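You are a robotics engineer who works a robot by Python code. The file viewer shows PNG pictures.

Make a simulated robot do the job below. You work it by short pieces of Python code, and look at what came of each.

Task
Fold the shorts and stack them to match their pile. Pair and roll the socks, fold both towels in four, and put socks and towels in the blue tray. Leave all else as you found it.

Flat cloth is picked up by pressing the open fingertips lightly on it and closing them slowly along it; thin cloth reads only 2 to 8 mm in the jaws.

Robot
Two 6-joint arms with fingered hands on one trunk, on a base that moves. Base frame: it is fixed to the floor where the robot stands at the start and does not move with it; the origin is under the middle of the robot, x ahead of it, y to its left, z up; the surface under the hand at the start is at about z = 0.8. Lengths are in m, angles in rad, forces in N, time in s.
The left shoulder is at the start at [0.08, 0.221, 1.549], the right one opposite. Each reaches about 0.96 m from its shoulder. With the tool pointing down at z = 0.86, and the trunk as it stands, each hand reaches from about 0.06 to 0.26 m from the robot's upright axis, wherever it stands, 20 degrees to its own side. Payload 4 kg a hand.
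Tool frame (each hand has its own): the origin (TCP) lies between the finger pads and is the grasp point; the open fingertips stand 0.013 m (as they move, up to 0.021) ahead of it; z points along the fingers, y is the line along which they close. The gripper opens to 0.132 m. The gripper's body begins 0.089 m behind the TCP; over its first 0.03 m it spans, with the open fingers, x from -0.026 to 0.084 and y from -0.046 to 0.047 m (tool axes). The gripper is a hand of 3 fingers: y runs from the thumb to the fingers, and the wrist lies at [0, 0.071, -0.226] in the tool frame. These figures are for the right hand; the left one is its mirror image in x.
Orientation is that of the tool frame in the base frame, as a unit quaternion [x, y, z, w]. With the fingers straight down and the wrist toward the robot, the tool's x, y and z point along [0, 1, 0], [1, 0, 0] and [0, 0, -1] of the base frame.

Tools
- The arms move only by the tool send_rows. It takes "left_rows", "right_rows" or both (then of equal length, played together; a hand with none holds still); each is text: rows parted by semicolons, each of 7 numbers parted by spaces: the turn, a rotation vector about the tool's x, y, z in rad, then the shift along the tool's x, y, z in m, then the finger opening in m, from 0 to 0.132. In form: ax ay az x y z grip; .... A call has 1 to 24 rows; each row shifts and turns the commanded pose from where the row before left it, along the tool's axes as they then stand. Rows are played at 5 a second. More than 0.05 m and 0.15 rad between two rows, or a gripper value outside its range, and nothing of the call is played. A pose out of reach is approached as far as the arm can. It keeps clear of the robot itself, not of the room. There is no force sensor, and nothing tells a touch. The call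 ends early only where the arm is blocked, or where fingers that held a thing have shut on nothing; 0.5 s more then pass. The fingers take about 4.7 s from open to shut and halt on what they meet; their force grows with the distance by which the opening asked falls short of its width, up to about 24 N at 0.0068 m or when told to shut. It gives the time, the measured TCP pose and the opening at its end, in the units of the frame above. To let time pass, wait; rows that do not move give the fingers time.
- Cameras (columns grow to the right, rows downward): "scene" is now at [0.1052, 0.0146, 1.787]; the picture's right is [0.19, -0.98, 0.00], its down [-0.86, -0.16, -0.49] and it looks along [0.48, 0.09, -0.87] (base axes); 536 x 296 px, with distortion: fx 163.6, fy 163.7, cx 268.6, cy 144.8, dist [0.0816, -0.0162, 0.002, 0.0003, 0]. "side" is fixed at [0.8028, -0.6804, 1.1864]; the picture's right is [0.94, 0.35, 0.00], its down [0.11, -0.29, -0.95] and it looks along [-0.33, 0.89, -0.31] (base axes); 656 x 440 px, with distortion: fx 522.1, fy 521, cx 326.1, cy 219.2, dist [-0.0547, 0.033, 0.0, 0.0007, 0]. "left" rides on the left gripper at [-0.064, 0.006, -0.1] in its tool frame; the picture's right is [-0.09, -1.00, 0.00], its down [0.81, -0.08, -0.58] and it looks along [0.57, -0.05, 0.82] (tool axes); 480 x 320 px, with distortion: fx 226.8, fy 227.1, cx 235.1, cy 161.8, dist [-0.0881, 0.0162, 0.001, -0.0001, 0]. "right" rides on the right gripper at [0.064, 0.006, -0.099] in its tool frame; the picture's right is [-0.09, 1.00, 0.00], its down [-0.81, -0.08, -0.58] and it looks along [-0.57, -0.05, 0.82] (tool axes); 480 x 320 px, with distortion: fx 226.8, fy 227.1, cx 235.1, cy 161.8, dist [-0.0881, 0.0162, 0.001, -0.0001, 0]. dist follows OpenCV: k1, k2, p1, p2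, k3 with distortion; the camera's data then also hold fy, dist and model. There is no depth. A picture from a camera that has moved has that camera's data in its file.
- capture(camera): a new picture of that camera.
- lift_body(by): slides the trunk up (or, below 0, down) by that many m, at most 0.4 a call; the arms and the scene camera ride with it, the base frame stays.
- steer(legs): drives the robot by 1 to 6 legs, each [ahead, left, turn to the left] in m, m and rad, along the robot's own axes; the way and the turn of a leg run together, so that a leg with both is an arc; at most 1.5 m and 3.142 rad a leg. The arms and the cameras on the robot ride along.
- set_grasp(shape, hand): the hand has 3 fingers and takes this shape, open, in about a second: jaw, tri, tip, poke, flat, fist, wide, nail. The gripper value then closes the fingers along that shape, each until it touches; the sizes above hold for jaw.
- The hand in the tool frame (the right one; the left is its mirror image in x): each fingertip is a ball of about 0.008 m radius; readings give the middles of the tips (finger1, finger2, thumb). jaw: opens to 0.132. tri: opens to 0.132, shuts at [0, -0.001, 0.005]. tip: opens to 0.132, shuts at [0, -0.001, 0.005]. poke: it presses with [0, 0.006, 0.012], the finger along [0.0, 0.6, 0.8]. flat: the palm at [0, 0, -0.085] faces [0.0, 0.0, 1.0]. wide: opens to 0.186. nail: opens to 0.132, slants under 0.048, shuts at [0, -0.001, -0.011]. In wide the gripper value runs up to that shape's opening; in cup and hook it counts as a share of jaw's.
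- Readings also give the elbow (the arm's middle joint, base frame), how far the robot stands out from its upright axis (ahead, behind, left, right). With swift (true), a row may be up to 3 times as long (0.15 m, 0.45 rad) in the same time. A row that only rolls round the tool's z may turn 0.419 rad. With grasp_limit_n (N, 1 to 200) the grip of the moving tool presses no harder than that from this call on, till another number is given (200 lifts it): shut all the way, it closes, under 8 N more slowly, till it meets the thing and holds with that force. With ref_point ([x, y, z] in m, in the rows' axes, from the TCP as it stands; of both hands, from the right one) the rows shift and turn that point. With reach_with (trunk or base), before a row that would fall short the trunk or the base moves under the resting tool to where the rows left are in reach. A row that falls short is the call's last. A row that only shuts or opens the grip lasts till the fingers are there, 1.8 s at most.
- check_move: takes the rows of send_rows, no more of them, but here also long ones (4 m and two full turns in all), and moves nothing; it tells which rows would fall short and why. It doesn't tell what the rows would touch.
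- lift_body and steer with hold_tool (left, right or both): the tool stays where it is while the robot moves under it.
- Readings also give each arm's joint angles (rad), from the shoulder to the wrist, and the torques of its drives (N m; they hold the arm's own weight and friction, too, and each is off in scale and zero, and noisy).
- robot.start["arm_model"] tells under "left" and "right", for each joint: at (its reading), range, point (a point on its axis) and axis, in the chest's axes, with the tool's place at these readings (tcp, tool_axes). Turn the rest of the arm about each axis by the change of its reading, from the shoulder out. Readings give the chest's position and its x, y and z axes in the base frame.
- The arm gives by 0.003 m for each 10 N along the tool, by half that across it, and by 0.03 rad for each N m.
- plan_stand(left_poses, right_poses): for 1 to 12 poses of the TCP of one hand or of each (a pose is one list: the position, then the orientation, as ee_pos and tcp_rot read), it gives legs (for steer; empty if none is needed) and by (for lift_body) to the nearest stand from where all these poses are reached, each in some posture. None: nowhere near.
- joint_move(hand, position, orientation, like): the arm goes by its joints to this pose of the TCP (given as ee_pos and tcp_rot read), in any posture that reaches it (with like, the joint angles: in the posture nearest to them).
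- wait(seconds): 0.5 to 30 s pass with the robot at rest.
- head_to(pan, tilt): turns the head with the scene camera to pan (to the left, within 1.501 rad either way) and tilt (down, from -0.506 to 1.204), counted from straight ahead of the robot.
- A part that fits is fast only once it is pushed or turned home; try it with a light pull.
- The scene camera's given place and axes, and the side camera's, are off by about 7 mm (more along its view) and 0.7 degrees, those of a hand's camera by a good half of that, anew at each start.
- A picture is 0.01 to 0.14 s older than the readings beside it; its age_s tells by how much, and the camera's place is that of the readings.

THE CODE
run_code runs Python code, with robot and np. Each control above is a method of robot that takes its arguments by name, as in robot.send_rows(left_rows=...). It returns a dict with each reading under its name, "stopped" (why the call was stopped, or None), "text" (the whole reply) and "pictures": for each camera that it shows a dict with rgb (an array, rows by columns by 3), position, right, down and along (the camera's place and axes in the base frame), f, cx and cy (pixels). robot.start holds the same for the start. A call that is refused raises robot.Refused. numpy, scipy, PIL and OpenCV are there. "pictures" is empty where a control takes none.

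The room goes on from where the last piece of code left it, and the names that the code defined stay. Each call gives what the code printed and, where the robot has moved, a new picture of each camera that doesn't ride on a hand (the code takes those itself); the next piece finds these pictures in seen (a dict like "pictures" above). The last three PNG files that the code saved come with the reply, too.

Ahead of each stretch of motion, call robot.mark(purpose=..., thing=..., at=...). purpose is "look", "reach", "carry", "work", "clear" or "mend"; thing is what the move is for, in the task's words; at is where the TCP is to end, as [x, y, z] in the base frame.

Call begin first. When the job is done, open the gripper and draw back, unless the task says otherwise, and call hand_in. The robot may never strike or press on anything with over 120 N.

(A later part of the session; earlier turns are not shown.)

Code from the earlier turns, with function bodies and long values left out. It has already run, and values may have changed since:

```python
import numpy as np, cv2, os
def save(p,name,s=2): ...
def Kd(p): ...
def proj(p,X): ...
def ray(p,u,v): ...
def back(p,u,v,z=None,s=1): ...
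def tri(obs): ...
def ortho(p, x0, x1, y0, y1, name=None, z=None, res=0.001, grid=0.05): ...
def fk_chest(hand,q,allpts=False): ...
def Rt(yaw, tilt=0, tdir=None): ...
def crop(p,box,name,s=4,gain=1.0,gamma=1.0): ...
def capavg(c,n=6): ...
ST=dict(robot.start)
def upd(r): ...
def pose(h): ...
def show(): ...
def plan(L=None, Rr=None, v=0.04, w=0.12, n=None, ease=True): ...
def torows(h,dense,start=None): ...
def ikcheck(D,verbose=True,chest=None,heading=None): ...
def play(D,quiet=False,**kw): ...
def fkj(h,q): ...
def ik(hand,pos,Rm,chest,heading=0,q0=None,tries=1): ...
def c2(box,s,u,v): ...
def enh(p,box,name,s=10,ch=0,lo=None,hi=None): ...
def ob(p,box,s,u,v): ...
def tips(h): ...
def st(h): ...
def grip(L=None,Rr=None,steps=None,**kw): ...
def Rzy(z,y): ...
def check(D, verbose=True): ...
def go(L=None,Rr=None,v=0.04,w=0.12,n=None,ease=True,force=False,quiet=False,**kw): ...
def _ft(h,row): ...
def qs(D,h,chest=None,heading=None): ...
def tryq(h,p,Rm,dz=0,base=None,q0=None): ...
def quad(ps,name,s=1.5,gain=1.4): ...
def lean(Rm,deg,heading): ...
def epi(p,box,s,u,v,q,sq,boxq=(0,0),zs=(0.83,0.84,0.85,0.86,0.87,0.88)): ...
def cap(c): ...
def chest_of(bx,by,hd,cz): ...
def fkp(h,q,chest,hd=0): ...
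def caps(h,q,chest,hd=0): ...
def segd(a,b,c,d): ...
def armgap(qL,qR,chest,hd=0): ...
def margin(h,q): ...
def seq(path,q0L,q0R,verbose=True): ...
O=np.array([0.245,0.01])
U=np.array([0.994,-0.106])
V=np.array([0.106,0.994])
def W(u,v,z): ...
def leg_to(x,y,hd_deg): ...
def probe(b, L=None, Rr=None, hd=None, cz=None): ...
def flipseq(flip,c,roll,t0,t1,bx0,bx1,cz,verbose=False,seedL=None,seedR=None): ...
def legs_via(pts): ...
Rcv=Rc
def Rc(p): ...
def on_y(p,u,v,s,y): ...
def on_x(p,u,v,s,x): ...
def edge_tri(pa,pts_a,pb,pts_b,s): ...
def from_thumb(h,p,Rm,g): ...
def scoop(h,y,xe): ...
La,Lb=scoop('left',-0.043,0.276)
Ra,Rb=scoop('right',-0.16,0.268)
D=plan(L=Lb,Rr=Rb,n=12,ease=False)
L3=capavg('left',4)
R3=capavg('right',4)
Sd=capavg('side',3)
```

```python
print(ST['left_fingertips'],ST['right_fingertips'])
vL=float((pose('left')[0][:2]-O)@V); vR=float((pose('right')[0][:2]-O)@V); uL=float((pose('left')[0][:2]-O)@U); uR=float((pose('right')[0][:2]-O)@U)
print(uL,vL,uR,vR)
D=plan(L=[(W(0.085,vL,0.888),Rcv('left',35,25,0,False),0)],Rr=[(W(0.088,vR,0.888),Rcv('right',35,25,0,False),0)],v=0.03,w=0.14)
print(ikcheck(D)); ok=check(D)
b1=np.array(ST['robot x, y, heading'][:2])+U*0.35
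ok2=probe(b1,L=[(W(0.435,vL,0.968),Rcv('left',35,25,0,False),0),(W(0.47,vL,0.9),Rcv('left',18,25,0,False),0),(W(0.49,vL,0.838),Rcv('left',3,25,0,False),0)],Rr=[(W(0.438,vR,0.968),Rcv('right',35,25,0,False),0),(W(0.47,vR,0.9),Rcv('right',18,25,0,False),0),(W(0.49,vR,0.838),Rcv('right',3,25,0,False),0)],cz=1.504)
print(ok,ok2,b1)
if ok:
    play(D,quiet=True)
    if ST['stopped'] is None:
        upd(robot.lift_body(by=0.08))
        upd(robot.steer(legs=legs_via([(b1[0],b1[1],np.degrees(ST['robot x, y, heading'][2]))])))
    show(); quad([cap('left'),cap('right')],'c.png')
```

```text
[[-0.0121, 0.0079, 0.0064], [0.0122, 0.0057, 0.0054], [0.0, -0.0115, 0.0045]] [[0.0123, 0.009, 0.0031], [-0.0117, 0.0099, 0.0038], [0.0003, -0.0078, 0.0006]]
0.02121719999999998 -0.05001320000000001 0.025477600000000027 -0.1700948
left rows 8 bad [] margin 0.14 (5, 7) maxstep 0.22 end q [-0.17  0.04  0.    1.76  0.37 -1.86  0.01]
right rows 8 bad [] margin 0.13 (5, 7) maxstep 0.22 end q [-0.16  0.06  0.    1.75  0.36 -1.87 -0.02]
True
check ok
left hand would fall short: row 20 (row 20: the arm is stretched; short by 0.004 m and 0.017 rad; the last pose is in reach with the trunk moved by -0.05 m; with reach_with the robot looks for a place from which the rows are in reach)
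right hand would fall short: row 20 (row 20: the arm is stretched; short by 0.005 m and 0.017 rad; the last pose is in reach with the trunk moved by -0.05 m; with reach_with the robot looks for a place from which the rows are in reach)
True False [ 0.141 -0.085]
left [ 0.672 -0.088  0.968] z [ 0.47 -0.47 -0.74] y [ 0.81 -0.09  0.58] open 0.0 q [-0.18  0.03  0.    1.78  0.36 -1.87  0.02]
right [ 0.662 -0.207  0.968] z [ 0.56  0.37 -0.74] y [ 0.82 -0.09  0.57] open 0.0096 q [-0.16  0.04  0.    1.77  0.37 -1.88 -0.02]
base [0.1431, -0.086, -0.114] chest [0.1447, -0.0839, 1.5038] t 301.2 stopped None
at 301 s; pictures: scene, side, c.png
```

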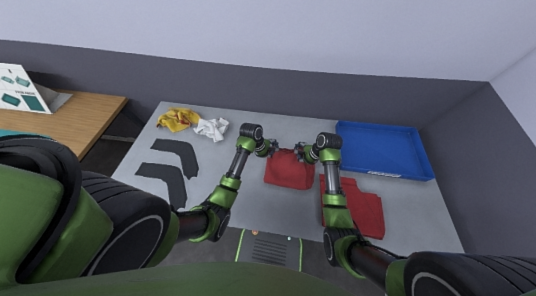

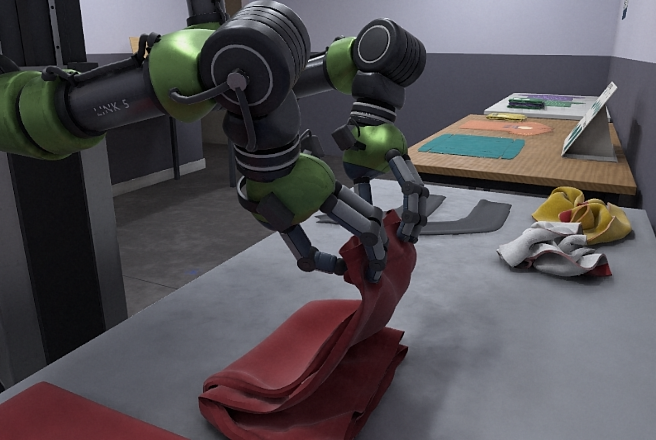

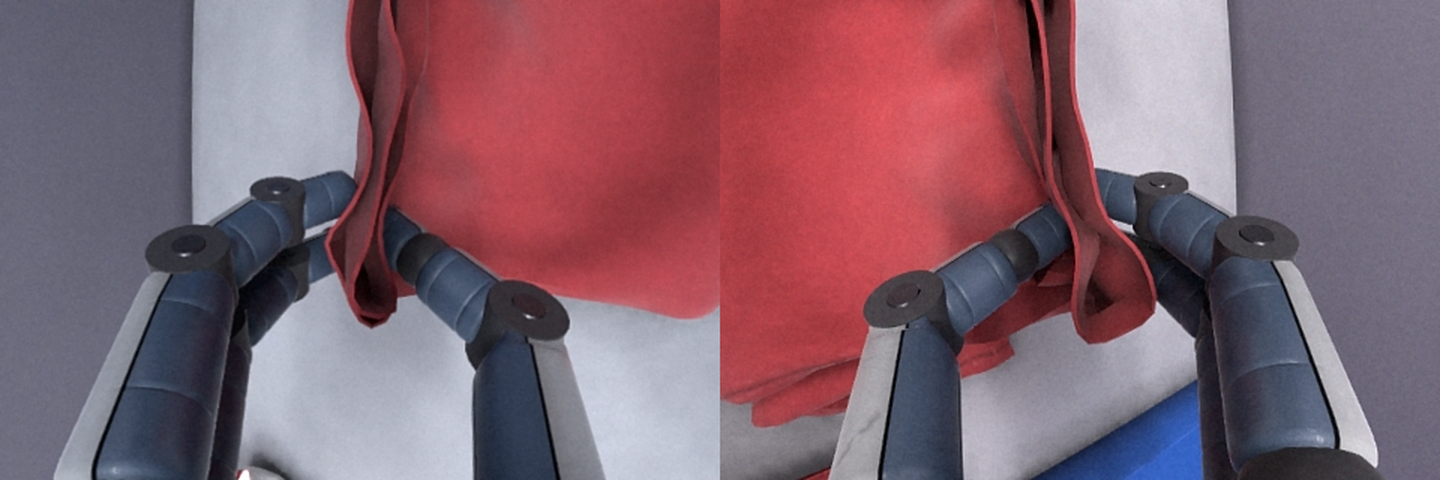

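```python
upd(robot.lift_body(by=-0.03))
go(L=[(W(0.475,vL,0.895),Rcv('left',20,25,0,False),0),(W(0.497,vL,0.842),Rcv('left',6,25,0,False),0)],Rr=[(W(0.478,vR,0.895),Rcv('right',20,25,0,False),0),(W(0.5,vR,0.842),Rcv('right',6,25,0,False),0)],v=0.022,w=0.1)
quad([cap('left'),cap('right')],'c.png')
S1=capavg('scene',4); ortho(S1,0.25,0.95,-0.65,0.1,'a.png',z=0.82)
Sd=cap('side'); crop(Sd,(170,230,520,440),'b.png',s=3,gain=1.3,gamma=0.7)
```

```text
left rows 7 bad [] margin 0.06 (5, 3) maxstep 0.25 end q [-0.12  0.61  0.    0.65  0.42 -1.85 -0.06]
right rows 7 bad [] margin 0.05 (5, 3) maxstep 0.26 end q [-0.12  0.65  0.    0.59  0.41 -1.83 -0.09]
check ok
left err [ 0.     0.002 -0.   ] rot 0.003
right err [-0.001  0.001  0.   ] rot 0.005
left [ 0.734 -0.091  0.842] z [ 0.05 -0.43 -0.9 ] y [ 0.99 -0.1   0.1 ] open 0.0 q [-0.12  0.58  0.    0.72  0.42 -1.88 -0.04]
right [ 0.723 -0.211  0.842] z [ 0.14  0.41 -0.9 ] y [ 0.99 -0.11  0.1 ] open 0.0096 q [-0.12  0.61  0.    0.68  0.41 -1.87 -0.07]
base [0.1431, -0.086, -0.114] chest [0.147, -0.0843, 1.4742] t 305.2 stopped None
at 305 s; pictures: scene, side, c.png, a.png, b.png
```

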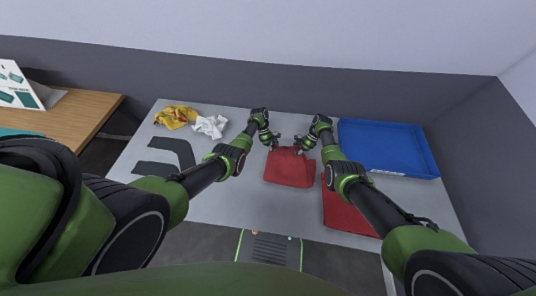

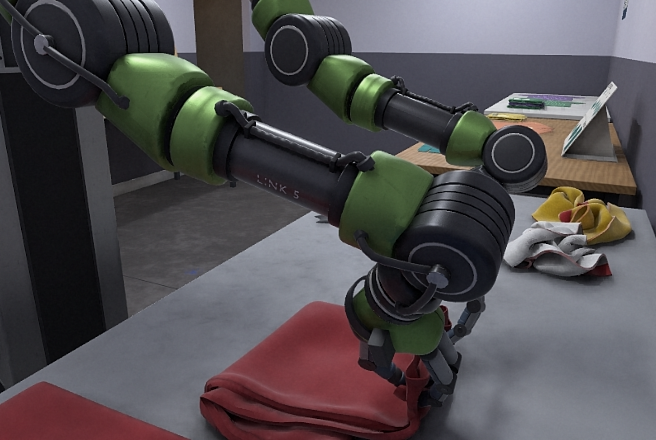

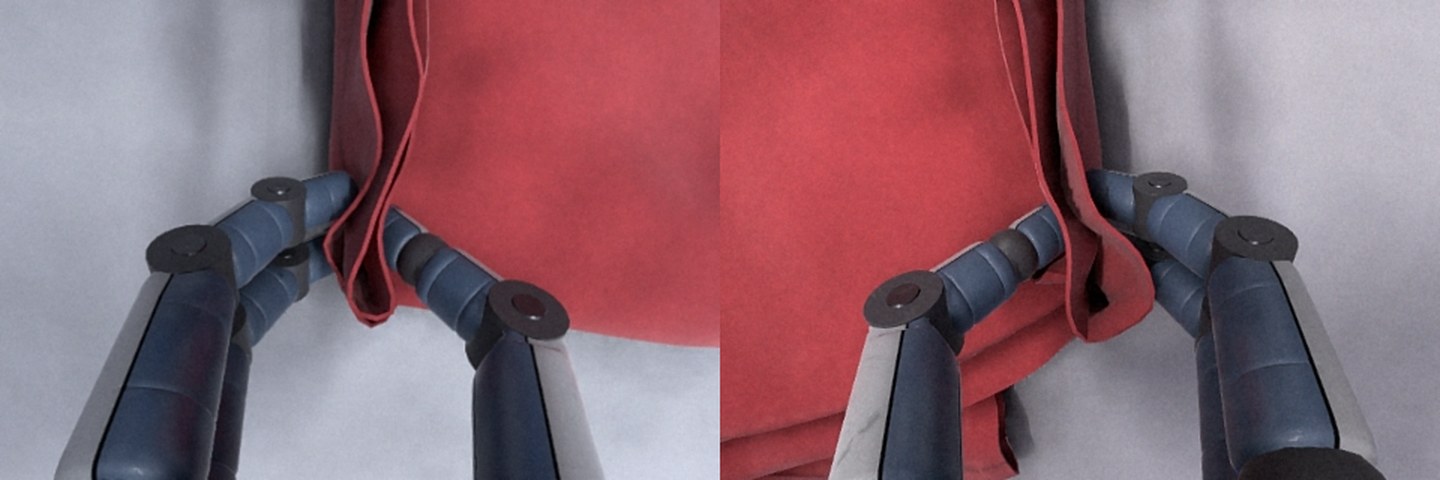

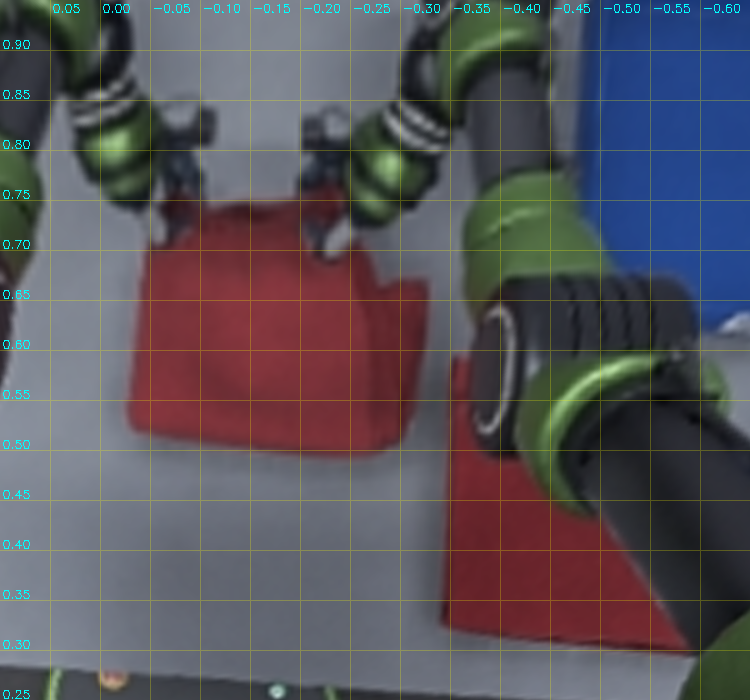

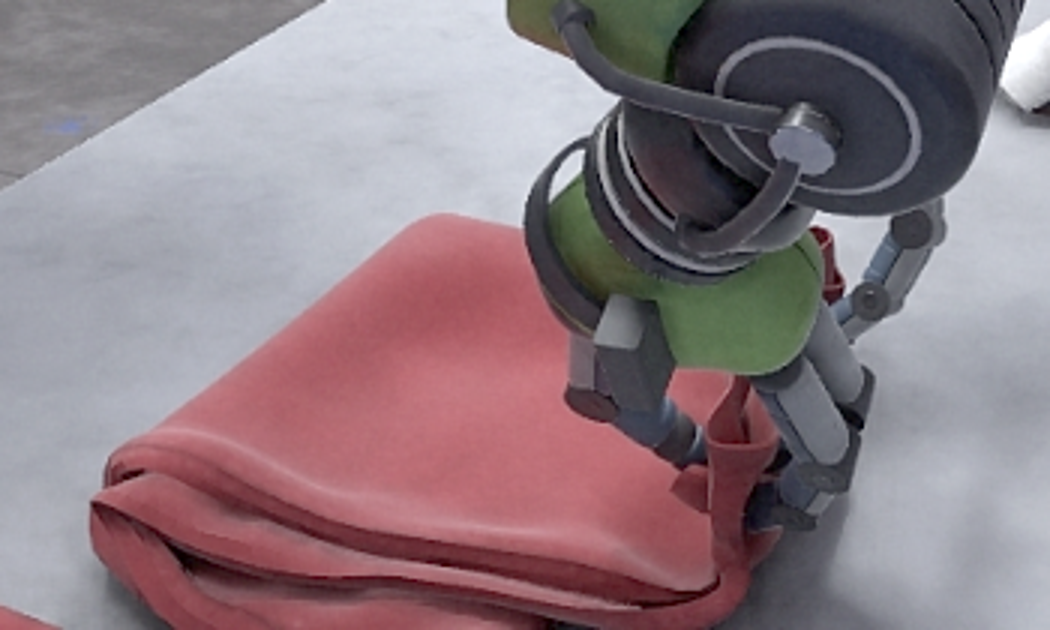

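```python
go(L=[(W(0.512,vL,0.836),Rcv('left',10,25,0,False),0)],Rr=[(W(0.515,vR,0.836),Rcv('right',10,25,0,False),0)],v=0.015,quiet=True)
robot.mark(purpose='clear',thing='shorts',at=[0.79,-0.09,0.92])
grip(L=[0.025],Rr=[0.025])
go(L=[(W(0.56,vL,0.842),Rcv('left',22,25,0,False),0.03),(W(0.575,vL+0.01,0.87),Rcv('left',30,25,0,False),0.035),(W(0.555,vL+0.04,0.95),Rcv('left',40,22,0,False),0.05)],
   Rr=[(W(0.563,vR,0.842),Rcv('right',22,25,0,False),0.03),(W(0.578,vR-0.01,0.87),Rcv('right',30,25,0,False),0.035),(W(0.558,vR-0.04,0.95),Rcv('right',40,22,0,False),0.05)],v=0.025,w=0.1)
quad([cap('left'),cap('right')],'c.png')
S1=capavg('scene',4); ortho(S1,0.25,0.95,-0.65,0.1,'a.png',z=0.82)
Sd=cap('side'); crop(Sd,(170,230,560,440),'b.png',s=3,gain=1.3,gamma=0.7)
```

```text
check ok
left rows 9 bad [] margin 0.24 (5, 8) maxstep 0.17 end q [-0.08  0.29  0.    1.47  0.3  -1.77 -0.1 ]
right rows 9 bad [] margin 0.24 (5, 8) maxstep 0.17 end q [-0.07  0.3   0.    1.45  0.3  -1.77 -0.13]
check ok
left err [-0.     0.001  0.   ] rot 0.007
right err [-0.001 -0.001  0.   ] rot 0.002
left [ 0.795 -0.058  0.95 ] z [ 0.56 -0.44 -0.71] y [ 0.76 -0.07  0.64] open 0.0492 q [-0.07  0.28  0.    1.5   0.3  -1.78 -0.1 ]
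right [ 0.777 -0.259  0.95 ] z [ 0.63  0.31 -0.71] y [ 0.76 -0.08  0.64] open 0.0492 q [-0.07  0.3   0.    1.47  0.3  -1.78 -0.13]
base [0.1431, -0.086, -0.114] chest [0.1467, -0.0842, 1.4742] t 310.4 stopped None
at 310 s; pictures: scene, side, c.png, a.png, b.png
```

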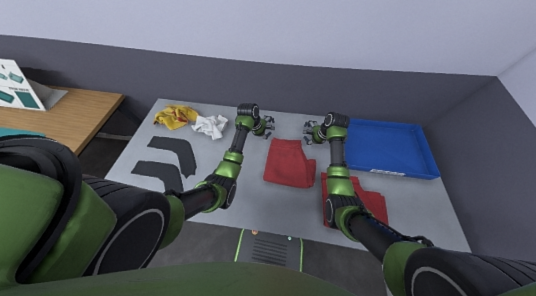

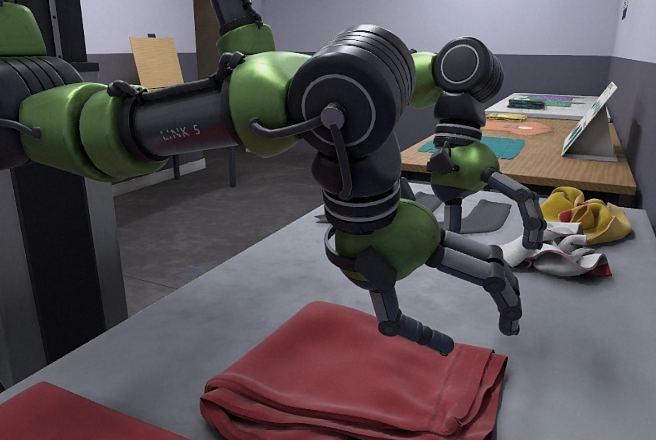

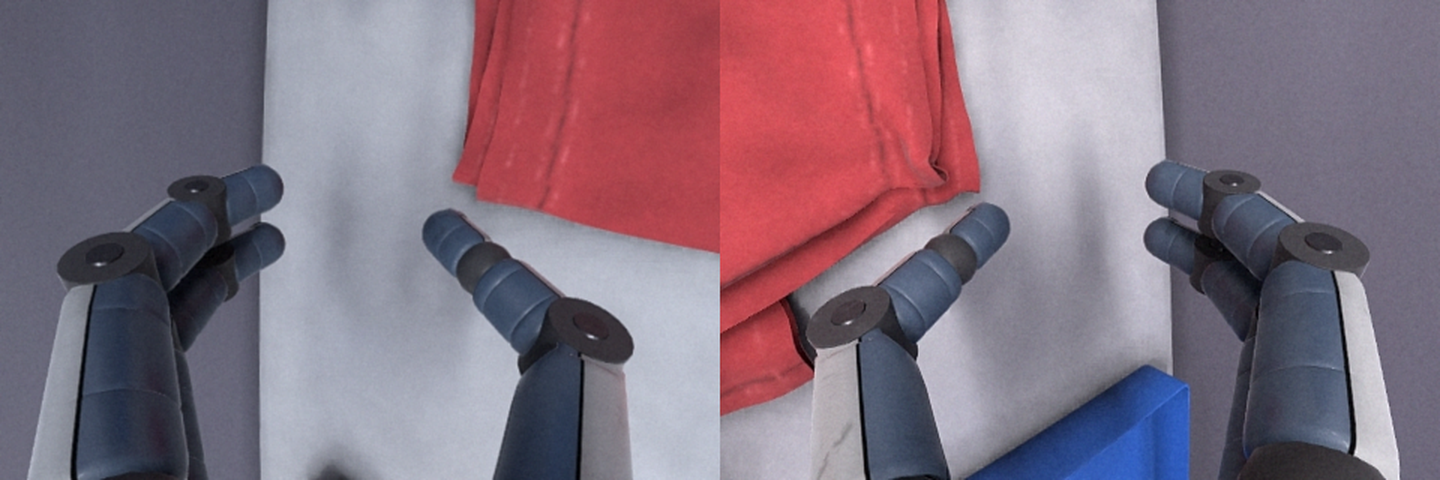

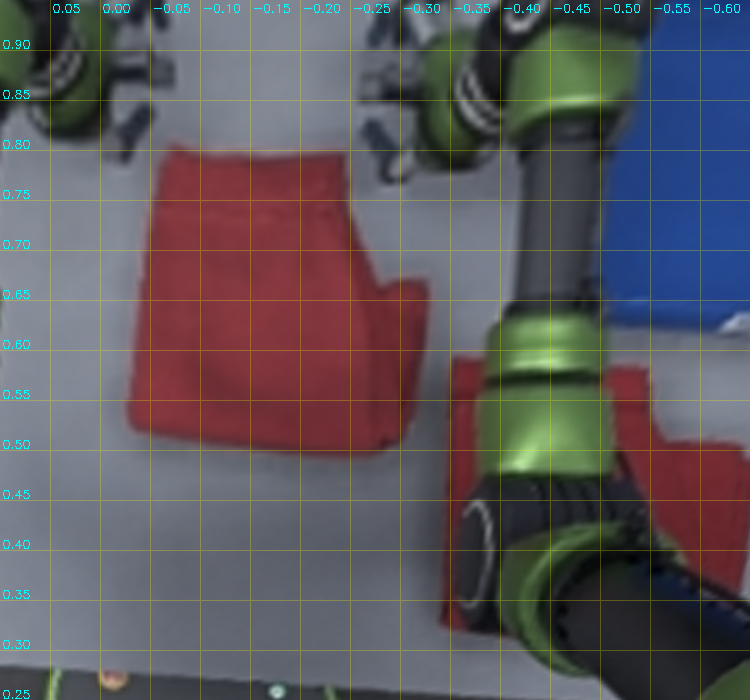

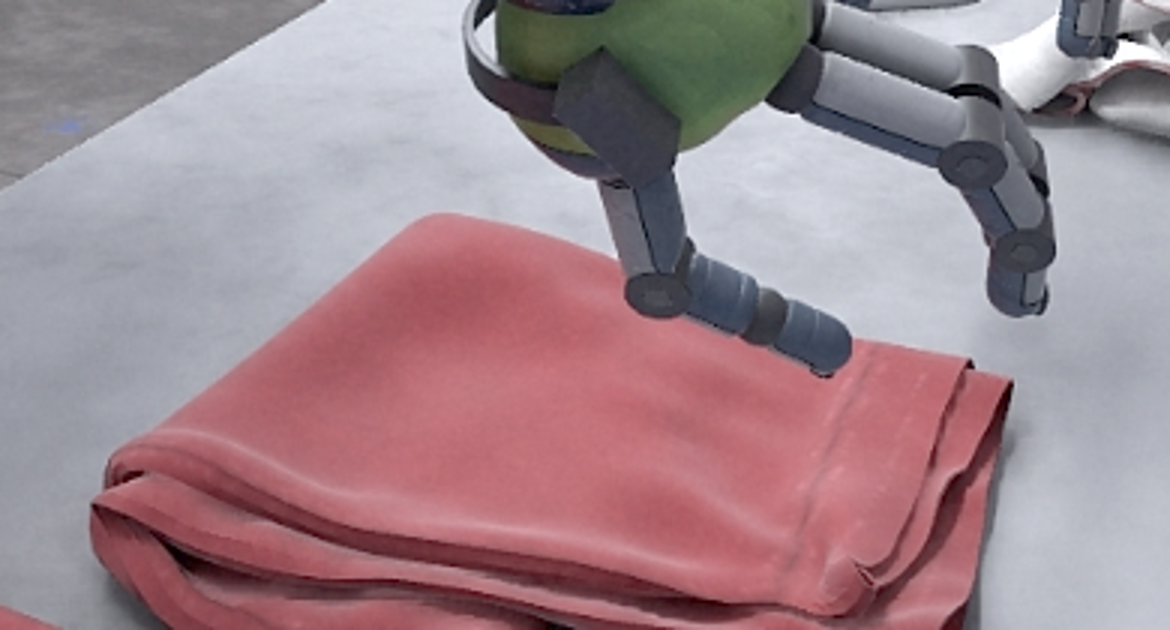

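```python
robot.mark(purpose='reach',thing='shorts',at=[0.54,-0.065,0.82])
go(L=[((0.65,-0.055,0.945),Rcv('left',33,18,0,False),0.055),((0.535,-0.062,0.90),Rcv('left',22,15,0,False),0.056)],
   Rr=[((0.63,-0.255,0.945),Rcv('right',33,18,0,False),0.055),((0.516,-0.25,0.90),Rcv('right',22,15,0,False),0.056)],v=0.045,w=0.12)
L4=capavg('left',3); R4=capavg('right',3); Sd=capavg('side',3); S1=capavg('scene',3)
quad([L4,R4],'c.png')
ortho(L4,0.42,0.66,-0.18,0.06,'a.png',z=0.822,res=0.0004,grid=0.02); ortho(R4,0.40,0.64,-0.38,-0.14,'b.png',z=0.822,res=0.0004,grid=0.02)
```

```text
left rows 8 bad [] margin 0.00 (5, 5) maxstep 0.12 end q [-0.32 -0.2   0.    1.96  0.33 -2.    0.29]
right rows 8 bad [(4, 0.003), (5, 0.011), (6, 0.013), (7, 0.013)] margin 0.00 (5, 4) maxstep 0.13 end q [-0.14 -0.22  0.    1.98  0.27 -2.01  0.08]
right hand would fall short: row 6 (row 6: joint 5 at its end (1 is at the shoulder); short by 0.028 m and 0.052 rad; the last pose is in reach with the trunk moved by 0.05 m; with reach_with the robot looks for a place from which the rows are in reach)
Traceback (most recent call last):
  File "code112", line 2, in <module>
    go(L=[((0.65,-0.055,0.945),Rcv('left',33,18,0,False),0.055),((0.535,-0.062,0.90),Rcv('left',22,15,0,False),0.056)],
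    ~~^^^^^^^^^^^^^^^^^^^^^^^^^^^^^^^^^^^^^^^^^^^^^^^^^^^^^^^^^^^^^^^^^^^^^^^^^^^^^^^^^^^^^^^^^^^^^^^^^^^^^^^^^^^^^^^^^
  File "code20", line 13, in go
    if not b and not force: raise Exception('not in reach')
                            ^^^^^^^^^^^^^^^^^^^^^^^^^^^^^^^
Exception: not in reach
at 310 s; pictures: scene, side
```

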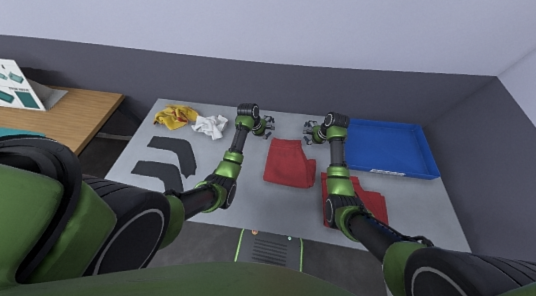

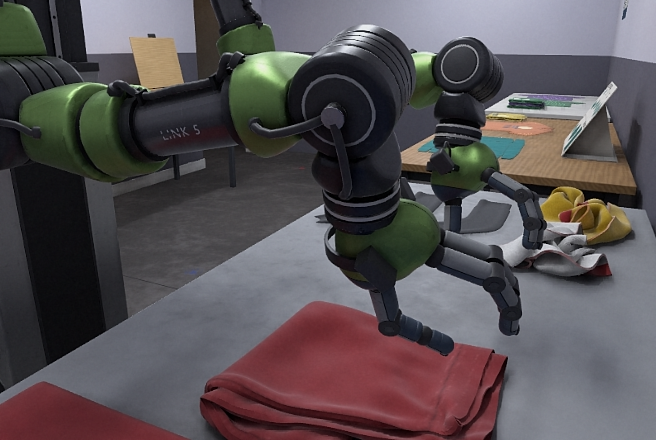

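```python
go(L=[((0.65,-0.055,0.94),Rcv('left',36,18,0,False),0.055),((0.535,-0.062,0.895),Rcv('left',28,15,0,False),0.056)],
   Rr=[((0.63,-0.255,0.94),Rcv('right',36,18,0,False),0.055),((0.516,-0.25,0.895),Rcv('right',28,15,0,False),0.056)],v=0.045,w=0.12)
L4=capavg('left',3); R4=capavg('right',3); Sd=capavg('side',3); S1=capavg('scene',3)
quad([L4,R4],'c.png')
ortho(L4,0.42,0.66,-0.18,0.06,'a.png',z=0.822,res=0.0004,grid=0.02); ortho(R4,0.40,0.64,-0.38,-0.14,'b.png',z=0.822,res=0.0004,grid=0.02)
```

```text
left rows 8 bad [] margin 0.11 (5, 5) maxstep 0.13 end q [-0.34 -0.26  0.    1.99  0.28 -1.87  0.27]
right rows 8 bad [] margin 0.07 (5, 5) maxstep 0.13 end q [-0.15 -0.29  0.    2.01  0.24 -1.92  0.05]
check ok
left err [-0.     0.001  0.   ] rot 0.010
right err [-0.     0.001 -0.   ] rot 0.004
left [ 0.535 -0.061  0.895] z [ 0.42 -0.3  -0.85] y [ 0.88 -0.1   0.47] open 0.0544 q [-0.34 -0.26  0.    2.    0.27 -1.87  0.26]
right [ 0.516 -0.249  0.895] z [ 0.48  0.21 -0.85] y [ 0.88 -0.09  0.47] open 0.0548 q [-0.15 -0.29  0.    2.02  0.24 -1.91  0.05]
base [0.1431, -0.086, -0.114] chest [0.1439, -0.084, 1.4742] t 312.5 stopped None
at 313 s; pictures: scene, side, c.png, a.png, b.png
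```

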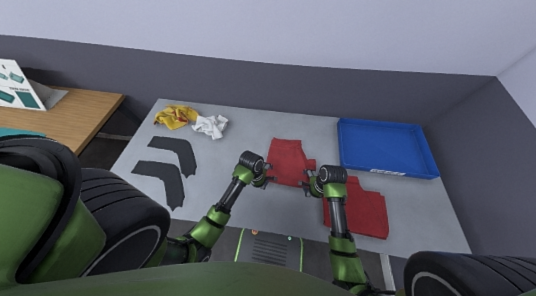

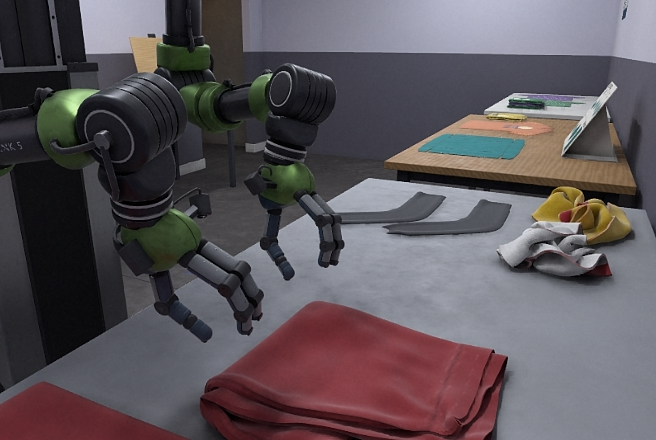

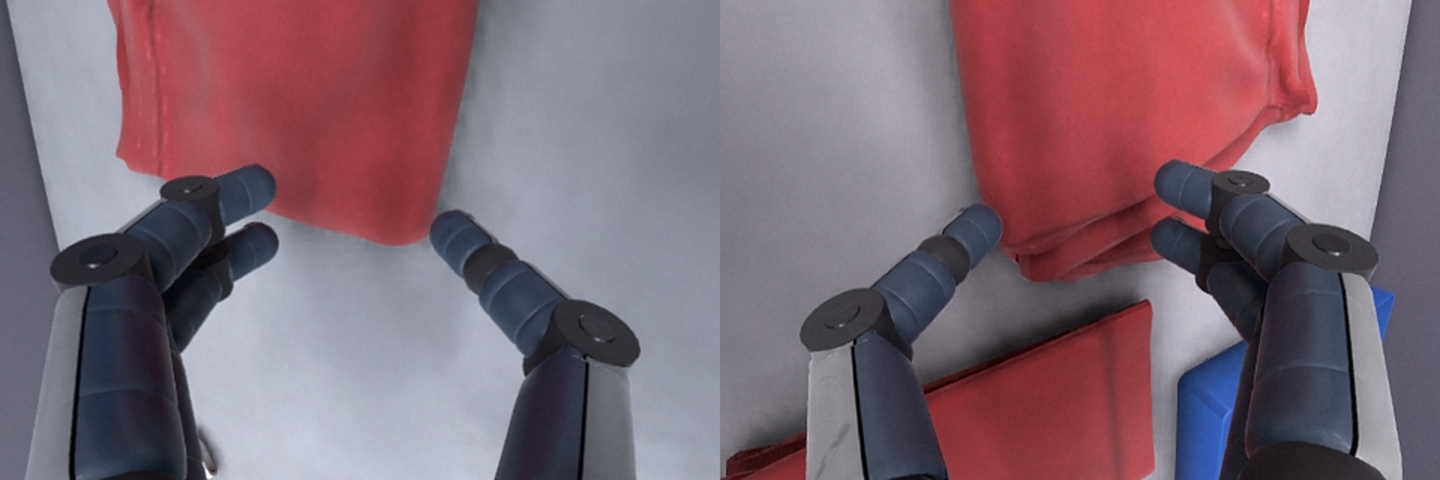

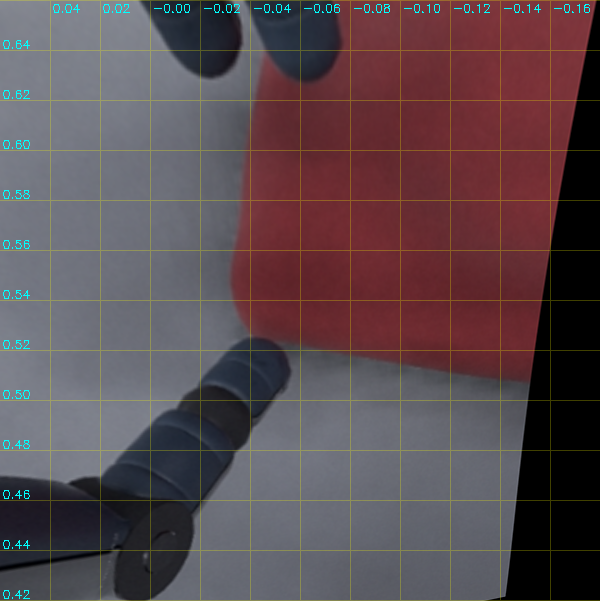

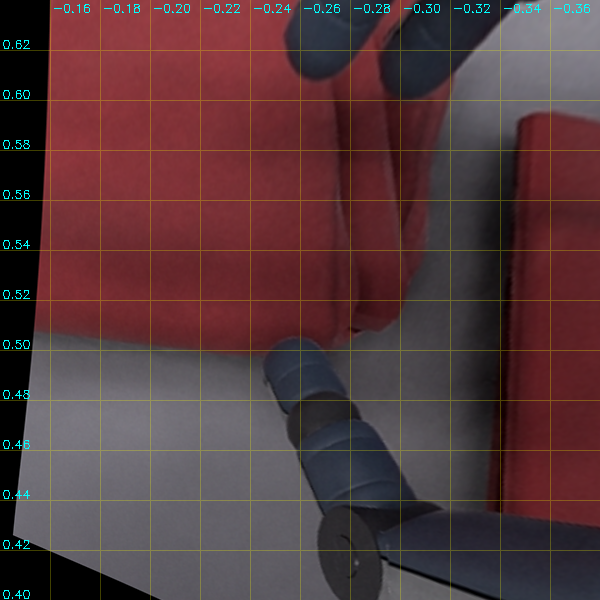

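```python
RL=Rcv('left',22,15,0,False); RR=Rcv('right',22,15,0,False)
go(L=[from_thumb('left',(0.500,-0.064,0.835),Rcv('left',25,15,0,False),0.052),from_thumb('left',(0.506,-0.065,0.811),RL,0.05),from_thumb('left',(0.520,-0.067,0.8095),RL,0.05)],
   Rr=[from_thumb('right',(0.480,-0.241,0.835),Rcv('right',25,15,0,False),0.052),from_thumb('right',(0.486,-0.242,0.811),RR,0.05),from_thumb('right',(0.500,-0.244,0.8095),RR,0.05)],v=0.015,quiet=True)
print(tips('left'),tips('right'))
grip(L=[0.035,0.02,0],Rr=[0.035,0.02,0]); show()
quad([cap('left'),cap('right')],'c.png'); Sd=cap('side'); crop(Sd,(130,230,520,440),'b.png',s=3,gain=1.3,gamma=0.7)
```

```text
check ok
[[ 0.579 -0.085  0.838]
 [ 0.584 -0.062  0.832]
 [ 0.519 -0.068  0.811]] [[ 0.561 -0.238  0.838]
 [ 0.561 -0.261  0.832]
 [ 0.499 -0.244  0.811]]
left [ 0.55  -0.07   0.826] z [ 0.33 -0.3  -0.9 ] y [ 0.92 -0.09  0.37] open 0.0172 q [-0.32 -0.16  0.    1.71  0.31 -1.79  0.23]
right [ 0.53  -0.248  0.826] z [ 0.39  0.22 -0.89] y [ 0.92 -0.1   0.37] open 0.018 q [-0.14 -0.18  0.    1.74  0.25 -1.85  0.02]
base [0.1431, -0.086, -0.114] chest [0.1442, -0.084, 1.4743] t 316.4 stopped None
at 317 s; pictures: scene, side, c.png, b.png
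```

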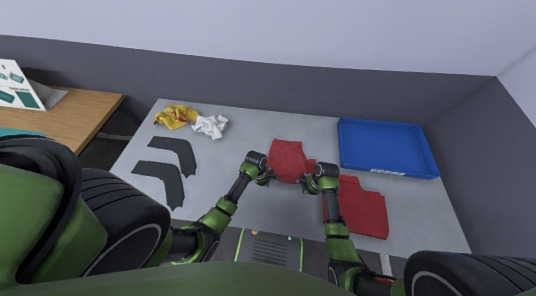

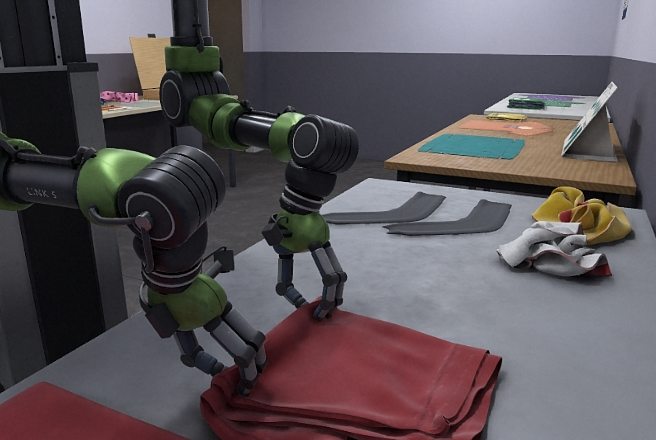

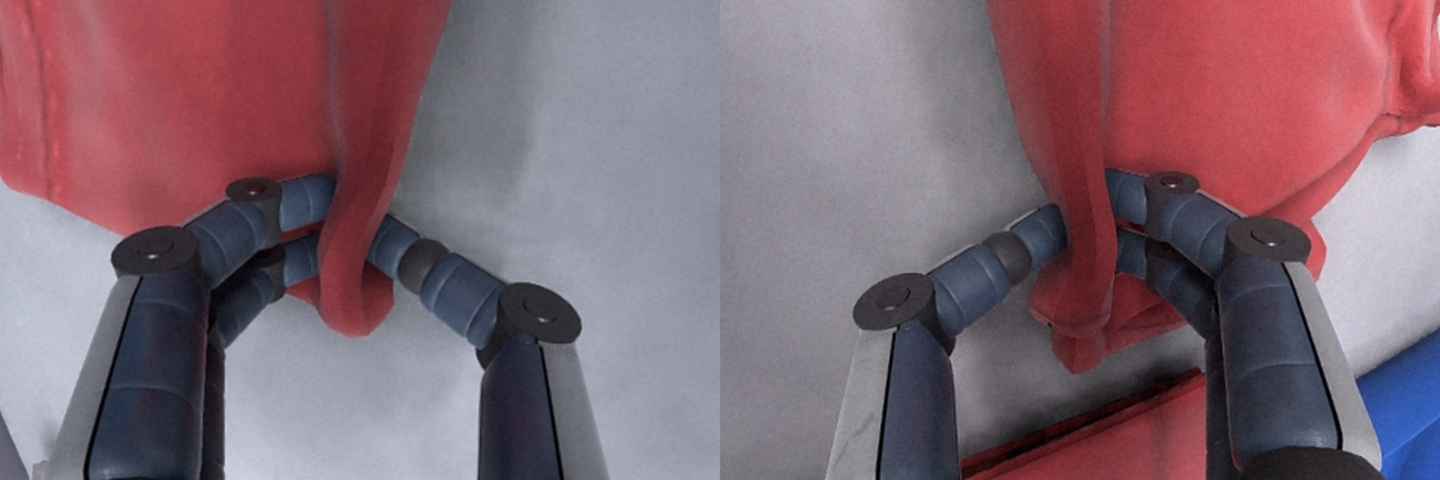

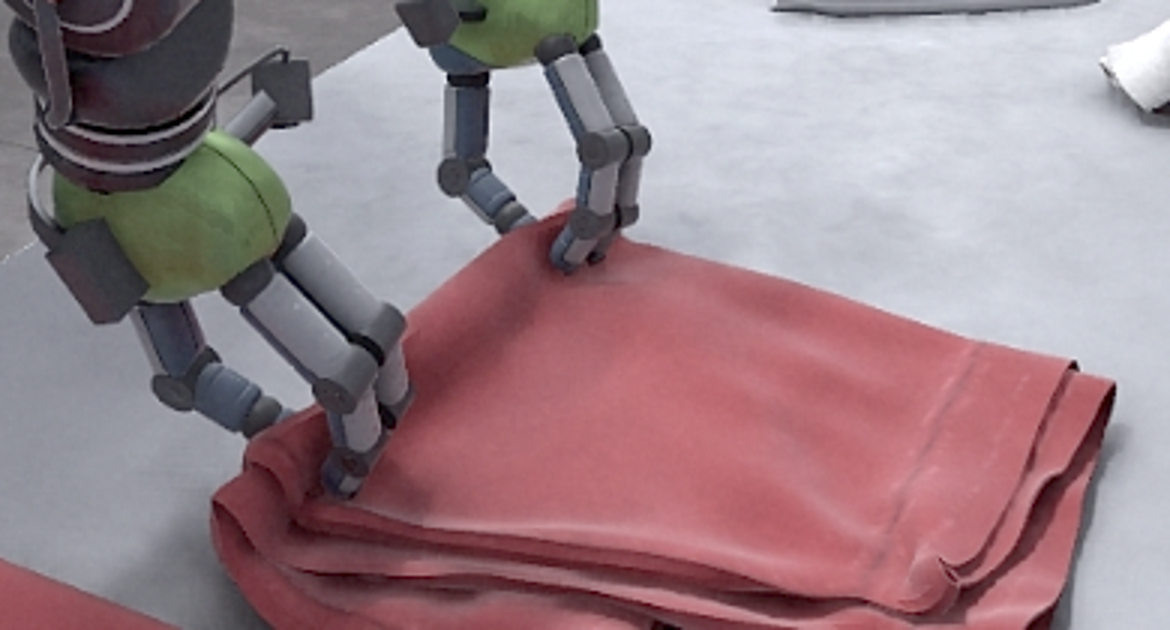

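```python
robot.mark(purpose='carry',thing='shorts',at=[0.349,-0.372,0.85])
pL=pose('left')[0].copy(); pR=pose('right')[0].copy()
ks=[(0.02,0.075,32),(0.075,0.15,42),(0.145,0.215,52)]
go(L=[(pL+np.array([U[0]*a,U[1]*a,dz]),Rcv('left',t,15,0,False),0) for a,dz,t in ks],Rr=[(pR+np.array([U[0]*a,U[1]*a,dz]),Rcv('right',t,15,0,False),0) for a,dz,t in ks],v=0.03,quiet=True)
if ST['stopped'] is None:
    upd(robot.lift_body(by=0.095))
show()
Sd=cap('side'); crop(Sd,(200,100,560,440),'b.png',s=3,gain=1.3,gamma=0.7); quad([cap('left'),cap('right')],'c.png')
```

```text
check ok
left [ 0.694 -0.085  1.135] z [ 0.73 -0.34 -0.59] y [ 0.61 -0.07  0.79] open 0.0144 q [-0.29 -0.01  0.    2.09  0.14 -1.83  0.16]
right [ 0.674 -0.264  1.135] z [ 0.78  0.18 -0.6 ] y [ 0.62 -0.07  0.79] open 0.0128 q [-0.13 -0.03  0.    2.11  0.18 -1.86  0.  ]
base [0.1431, -0.086, -0.114] chest [0.145, -0.0841, 1.5686] t 321.2 stopped None
at 322 s; pictures: scene, side, b.png, c.png
```

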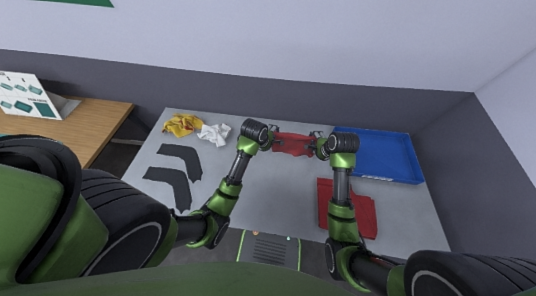

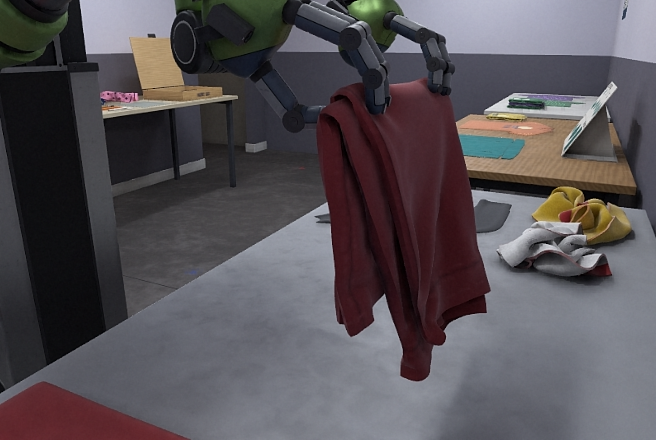

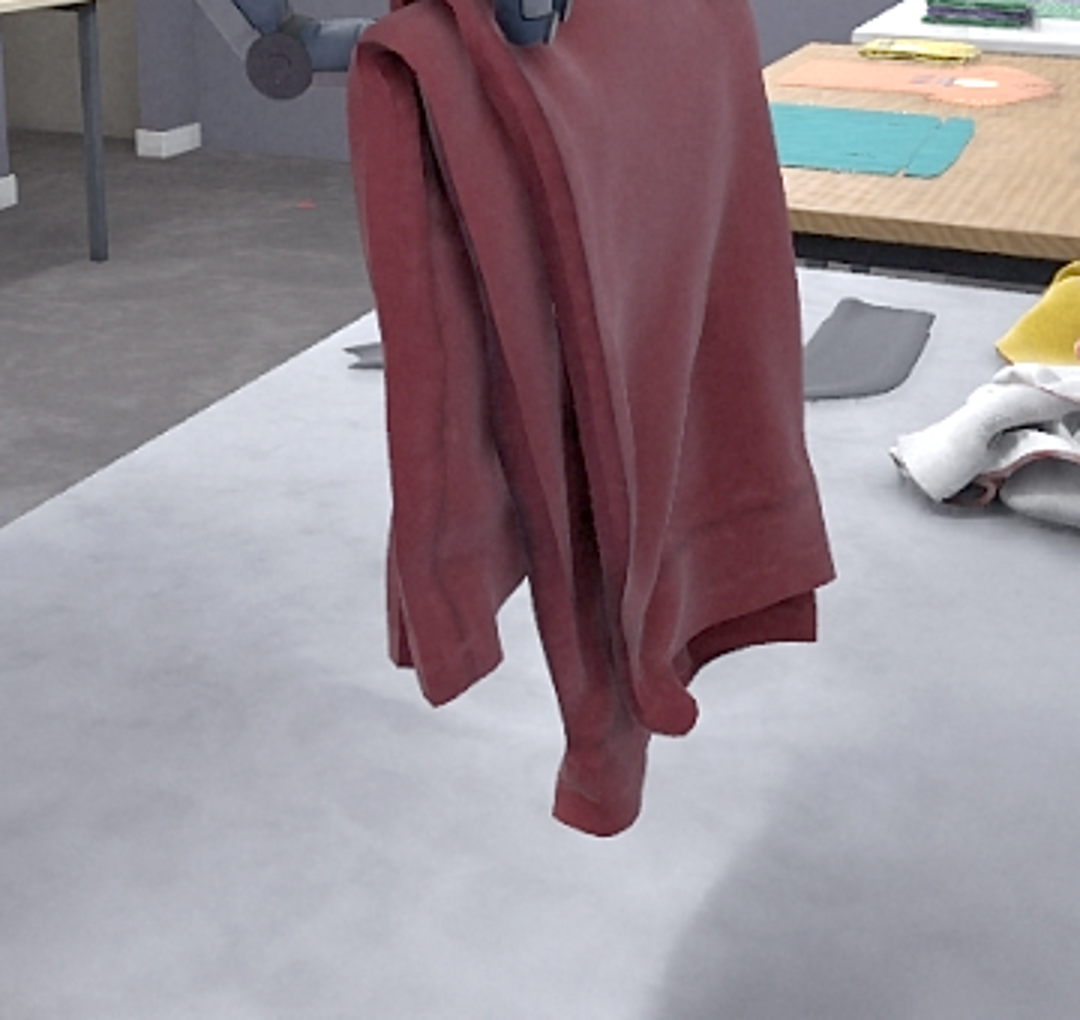

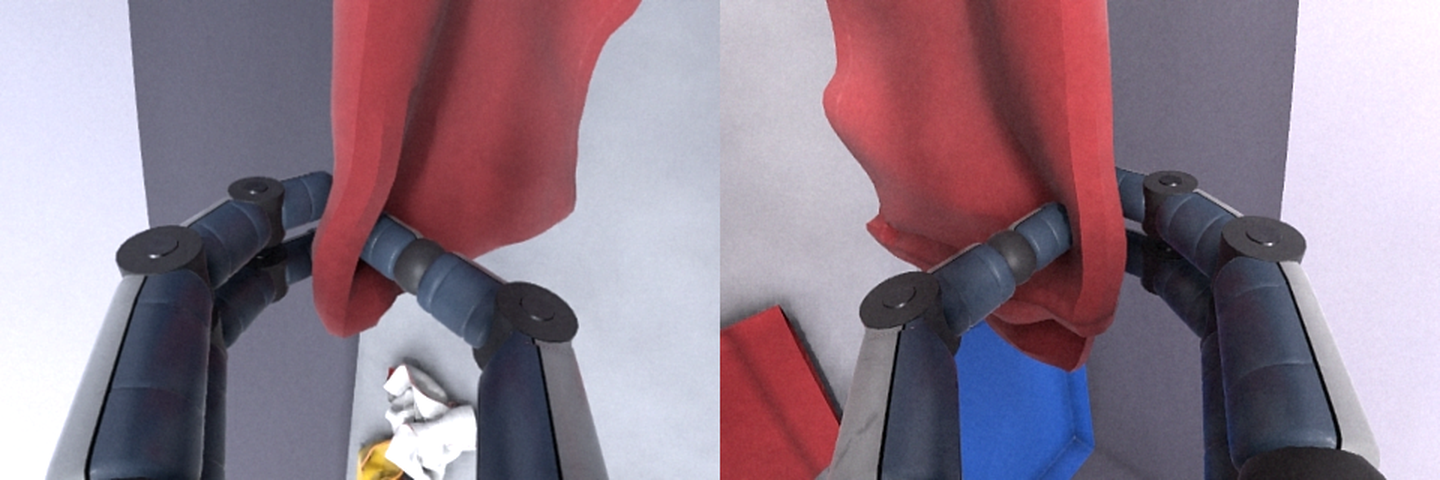

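```python
upd(robot.steer(legs=legs_via([(0.075,-0.25,-5.2),(0.052,-0.413,-4.0)]))); show()
S1=capavg('scene',4); ortho(S1,0.2,0.8,-0.75,-0.15,'a.png',z=0.822,res=0.0008)
L4=cap('left'); R4=cap('right'); quad([L4,R4],'c.png')
```

```text
left [ 0.601 -0.393  1.136] z [ 0.74 -0.31 -0.59] y [ 0.61 -0.04  0.79] open 0.0144 q [-0.29 -0.01  0.    2.09  0.14 -1.83  0.16]
right [ 0.589 -0.571  1.135] z [ 0.78  0.21 -0.6 ] y [ 0.62 -0.04  0.79] open 0.0128 q [-0.13 -0.03  0.    2.11  0.18 -1.86  0.  ]
base [0.0493, -0.4104, -0.078] chest [0.0527, -0.4135, 1.5684] t 327.5 stopped None
at 328 s; pictures: scene, side, a.png, c.png
```

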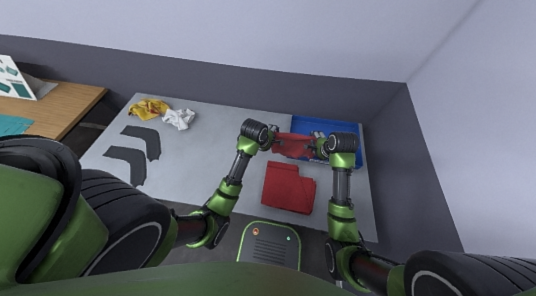

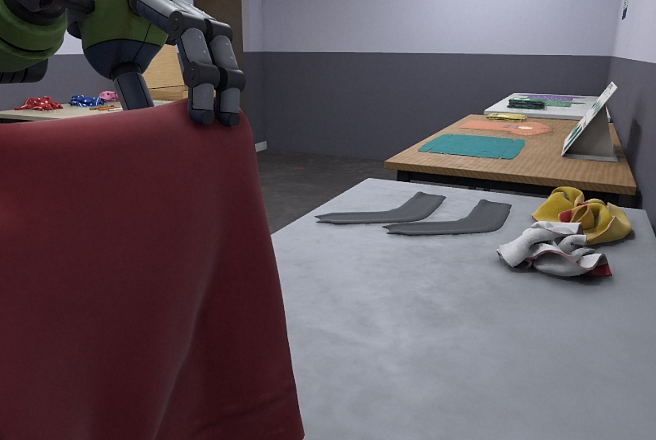

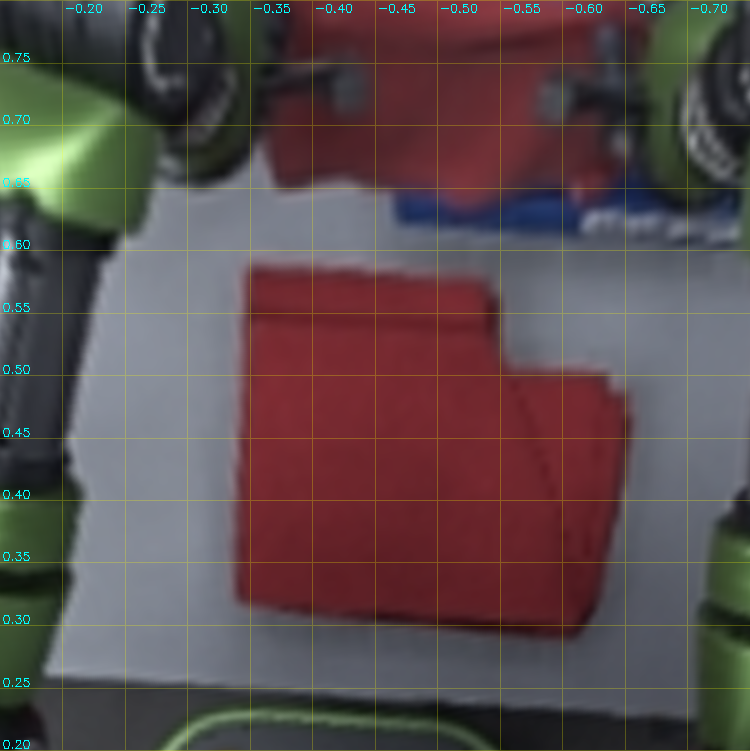

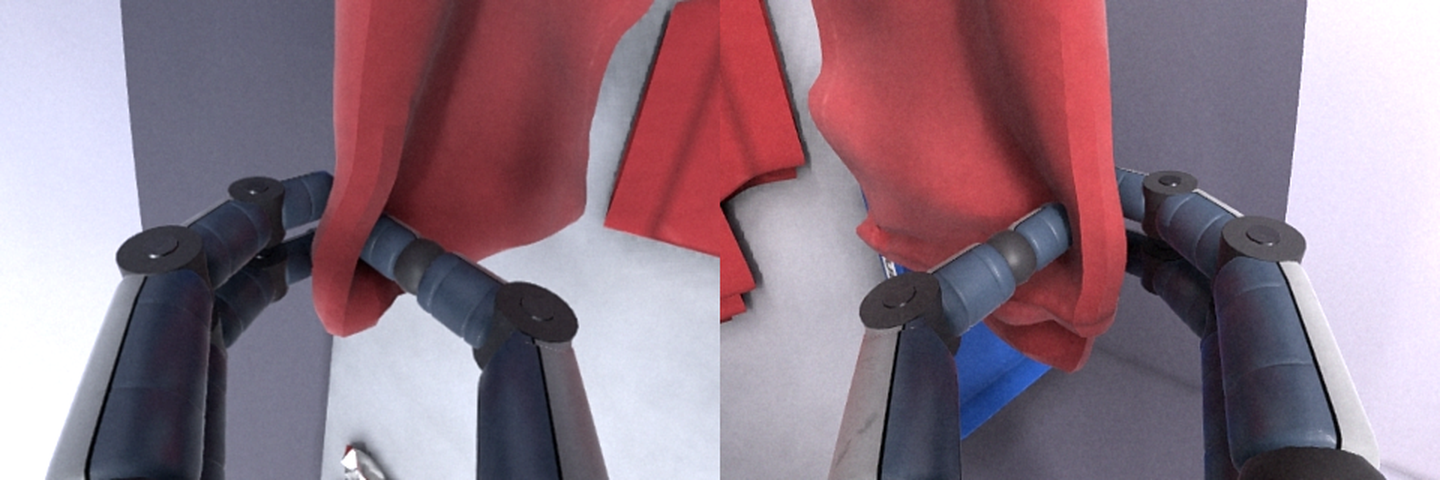

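```python
ks=[(0.58,1.103,50),(0.548,1.068,47),(0.50,1.0,42),(0.44,0.928,35),(0.385,0.875,29),(0.351,0.852,25)]
Lk=[((x,-0.373-(x-0.351)*0.06,z),Rcv('left',t,15,0,False),0) for x,z,t in ks]
Rk=[((x-0.015,-0.552-(x-0.351)*0.06,z),Rcv('right',t,15,0,False),0) for x,z,t in ks]
go(L=Lk,Rr=Rk,v=0.03)
S1=capavg('scene',4); ortho(S1,0.2,0.8,-0.75,-0.15,'a.png',z=0.83,res=0.0008)
L4=cap('left'); R4=cap('right'); quad([L4,R4],'c.png')
```

```text
left rows 14 bad [] margin 0.19 (5, 0) maxstep 0.05 end q [-0.47 -0.38  0.    1.68  0.3  -1.47  0.25]
right rows 14 bad [] margin 0.17 (5, 0) maxstep 0.05 end q [-0.25 -0.43  0.    1.72  0.27 -1.5   0.09]
check ok
left err [0.    0.001 0.002] rot 0.012
right err [0.001 0.002 0.002] rot 0.008
left [ 0.351 -0.372  0.854] z [ 0.39 -0.31 -0.87] y [ 0.9  -0.09  0.43] open 0.0144 q [-0.48 -0.39  0.    1.7   0.3  -1.46  0.26]
right [ 0.337 -0.55   0.854] z [ 0.44  0.22 -0.87] y [ 0.9  -0.1   0.43] open 0.0128 q [-0.24 -0.44  0.    1.73  0.27 -1.5   0.08]
base [0.0495, -0.4103, -0.078] chest [0.051, -0.4107, 1.5686] t 334.0 stopped None
at 334 s; pictures: scene, side, a.png, c.png
```

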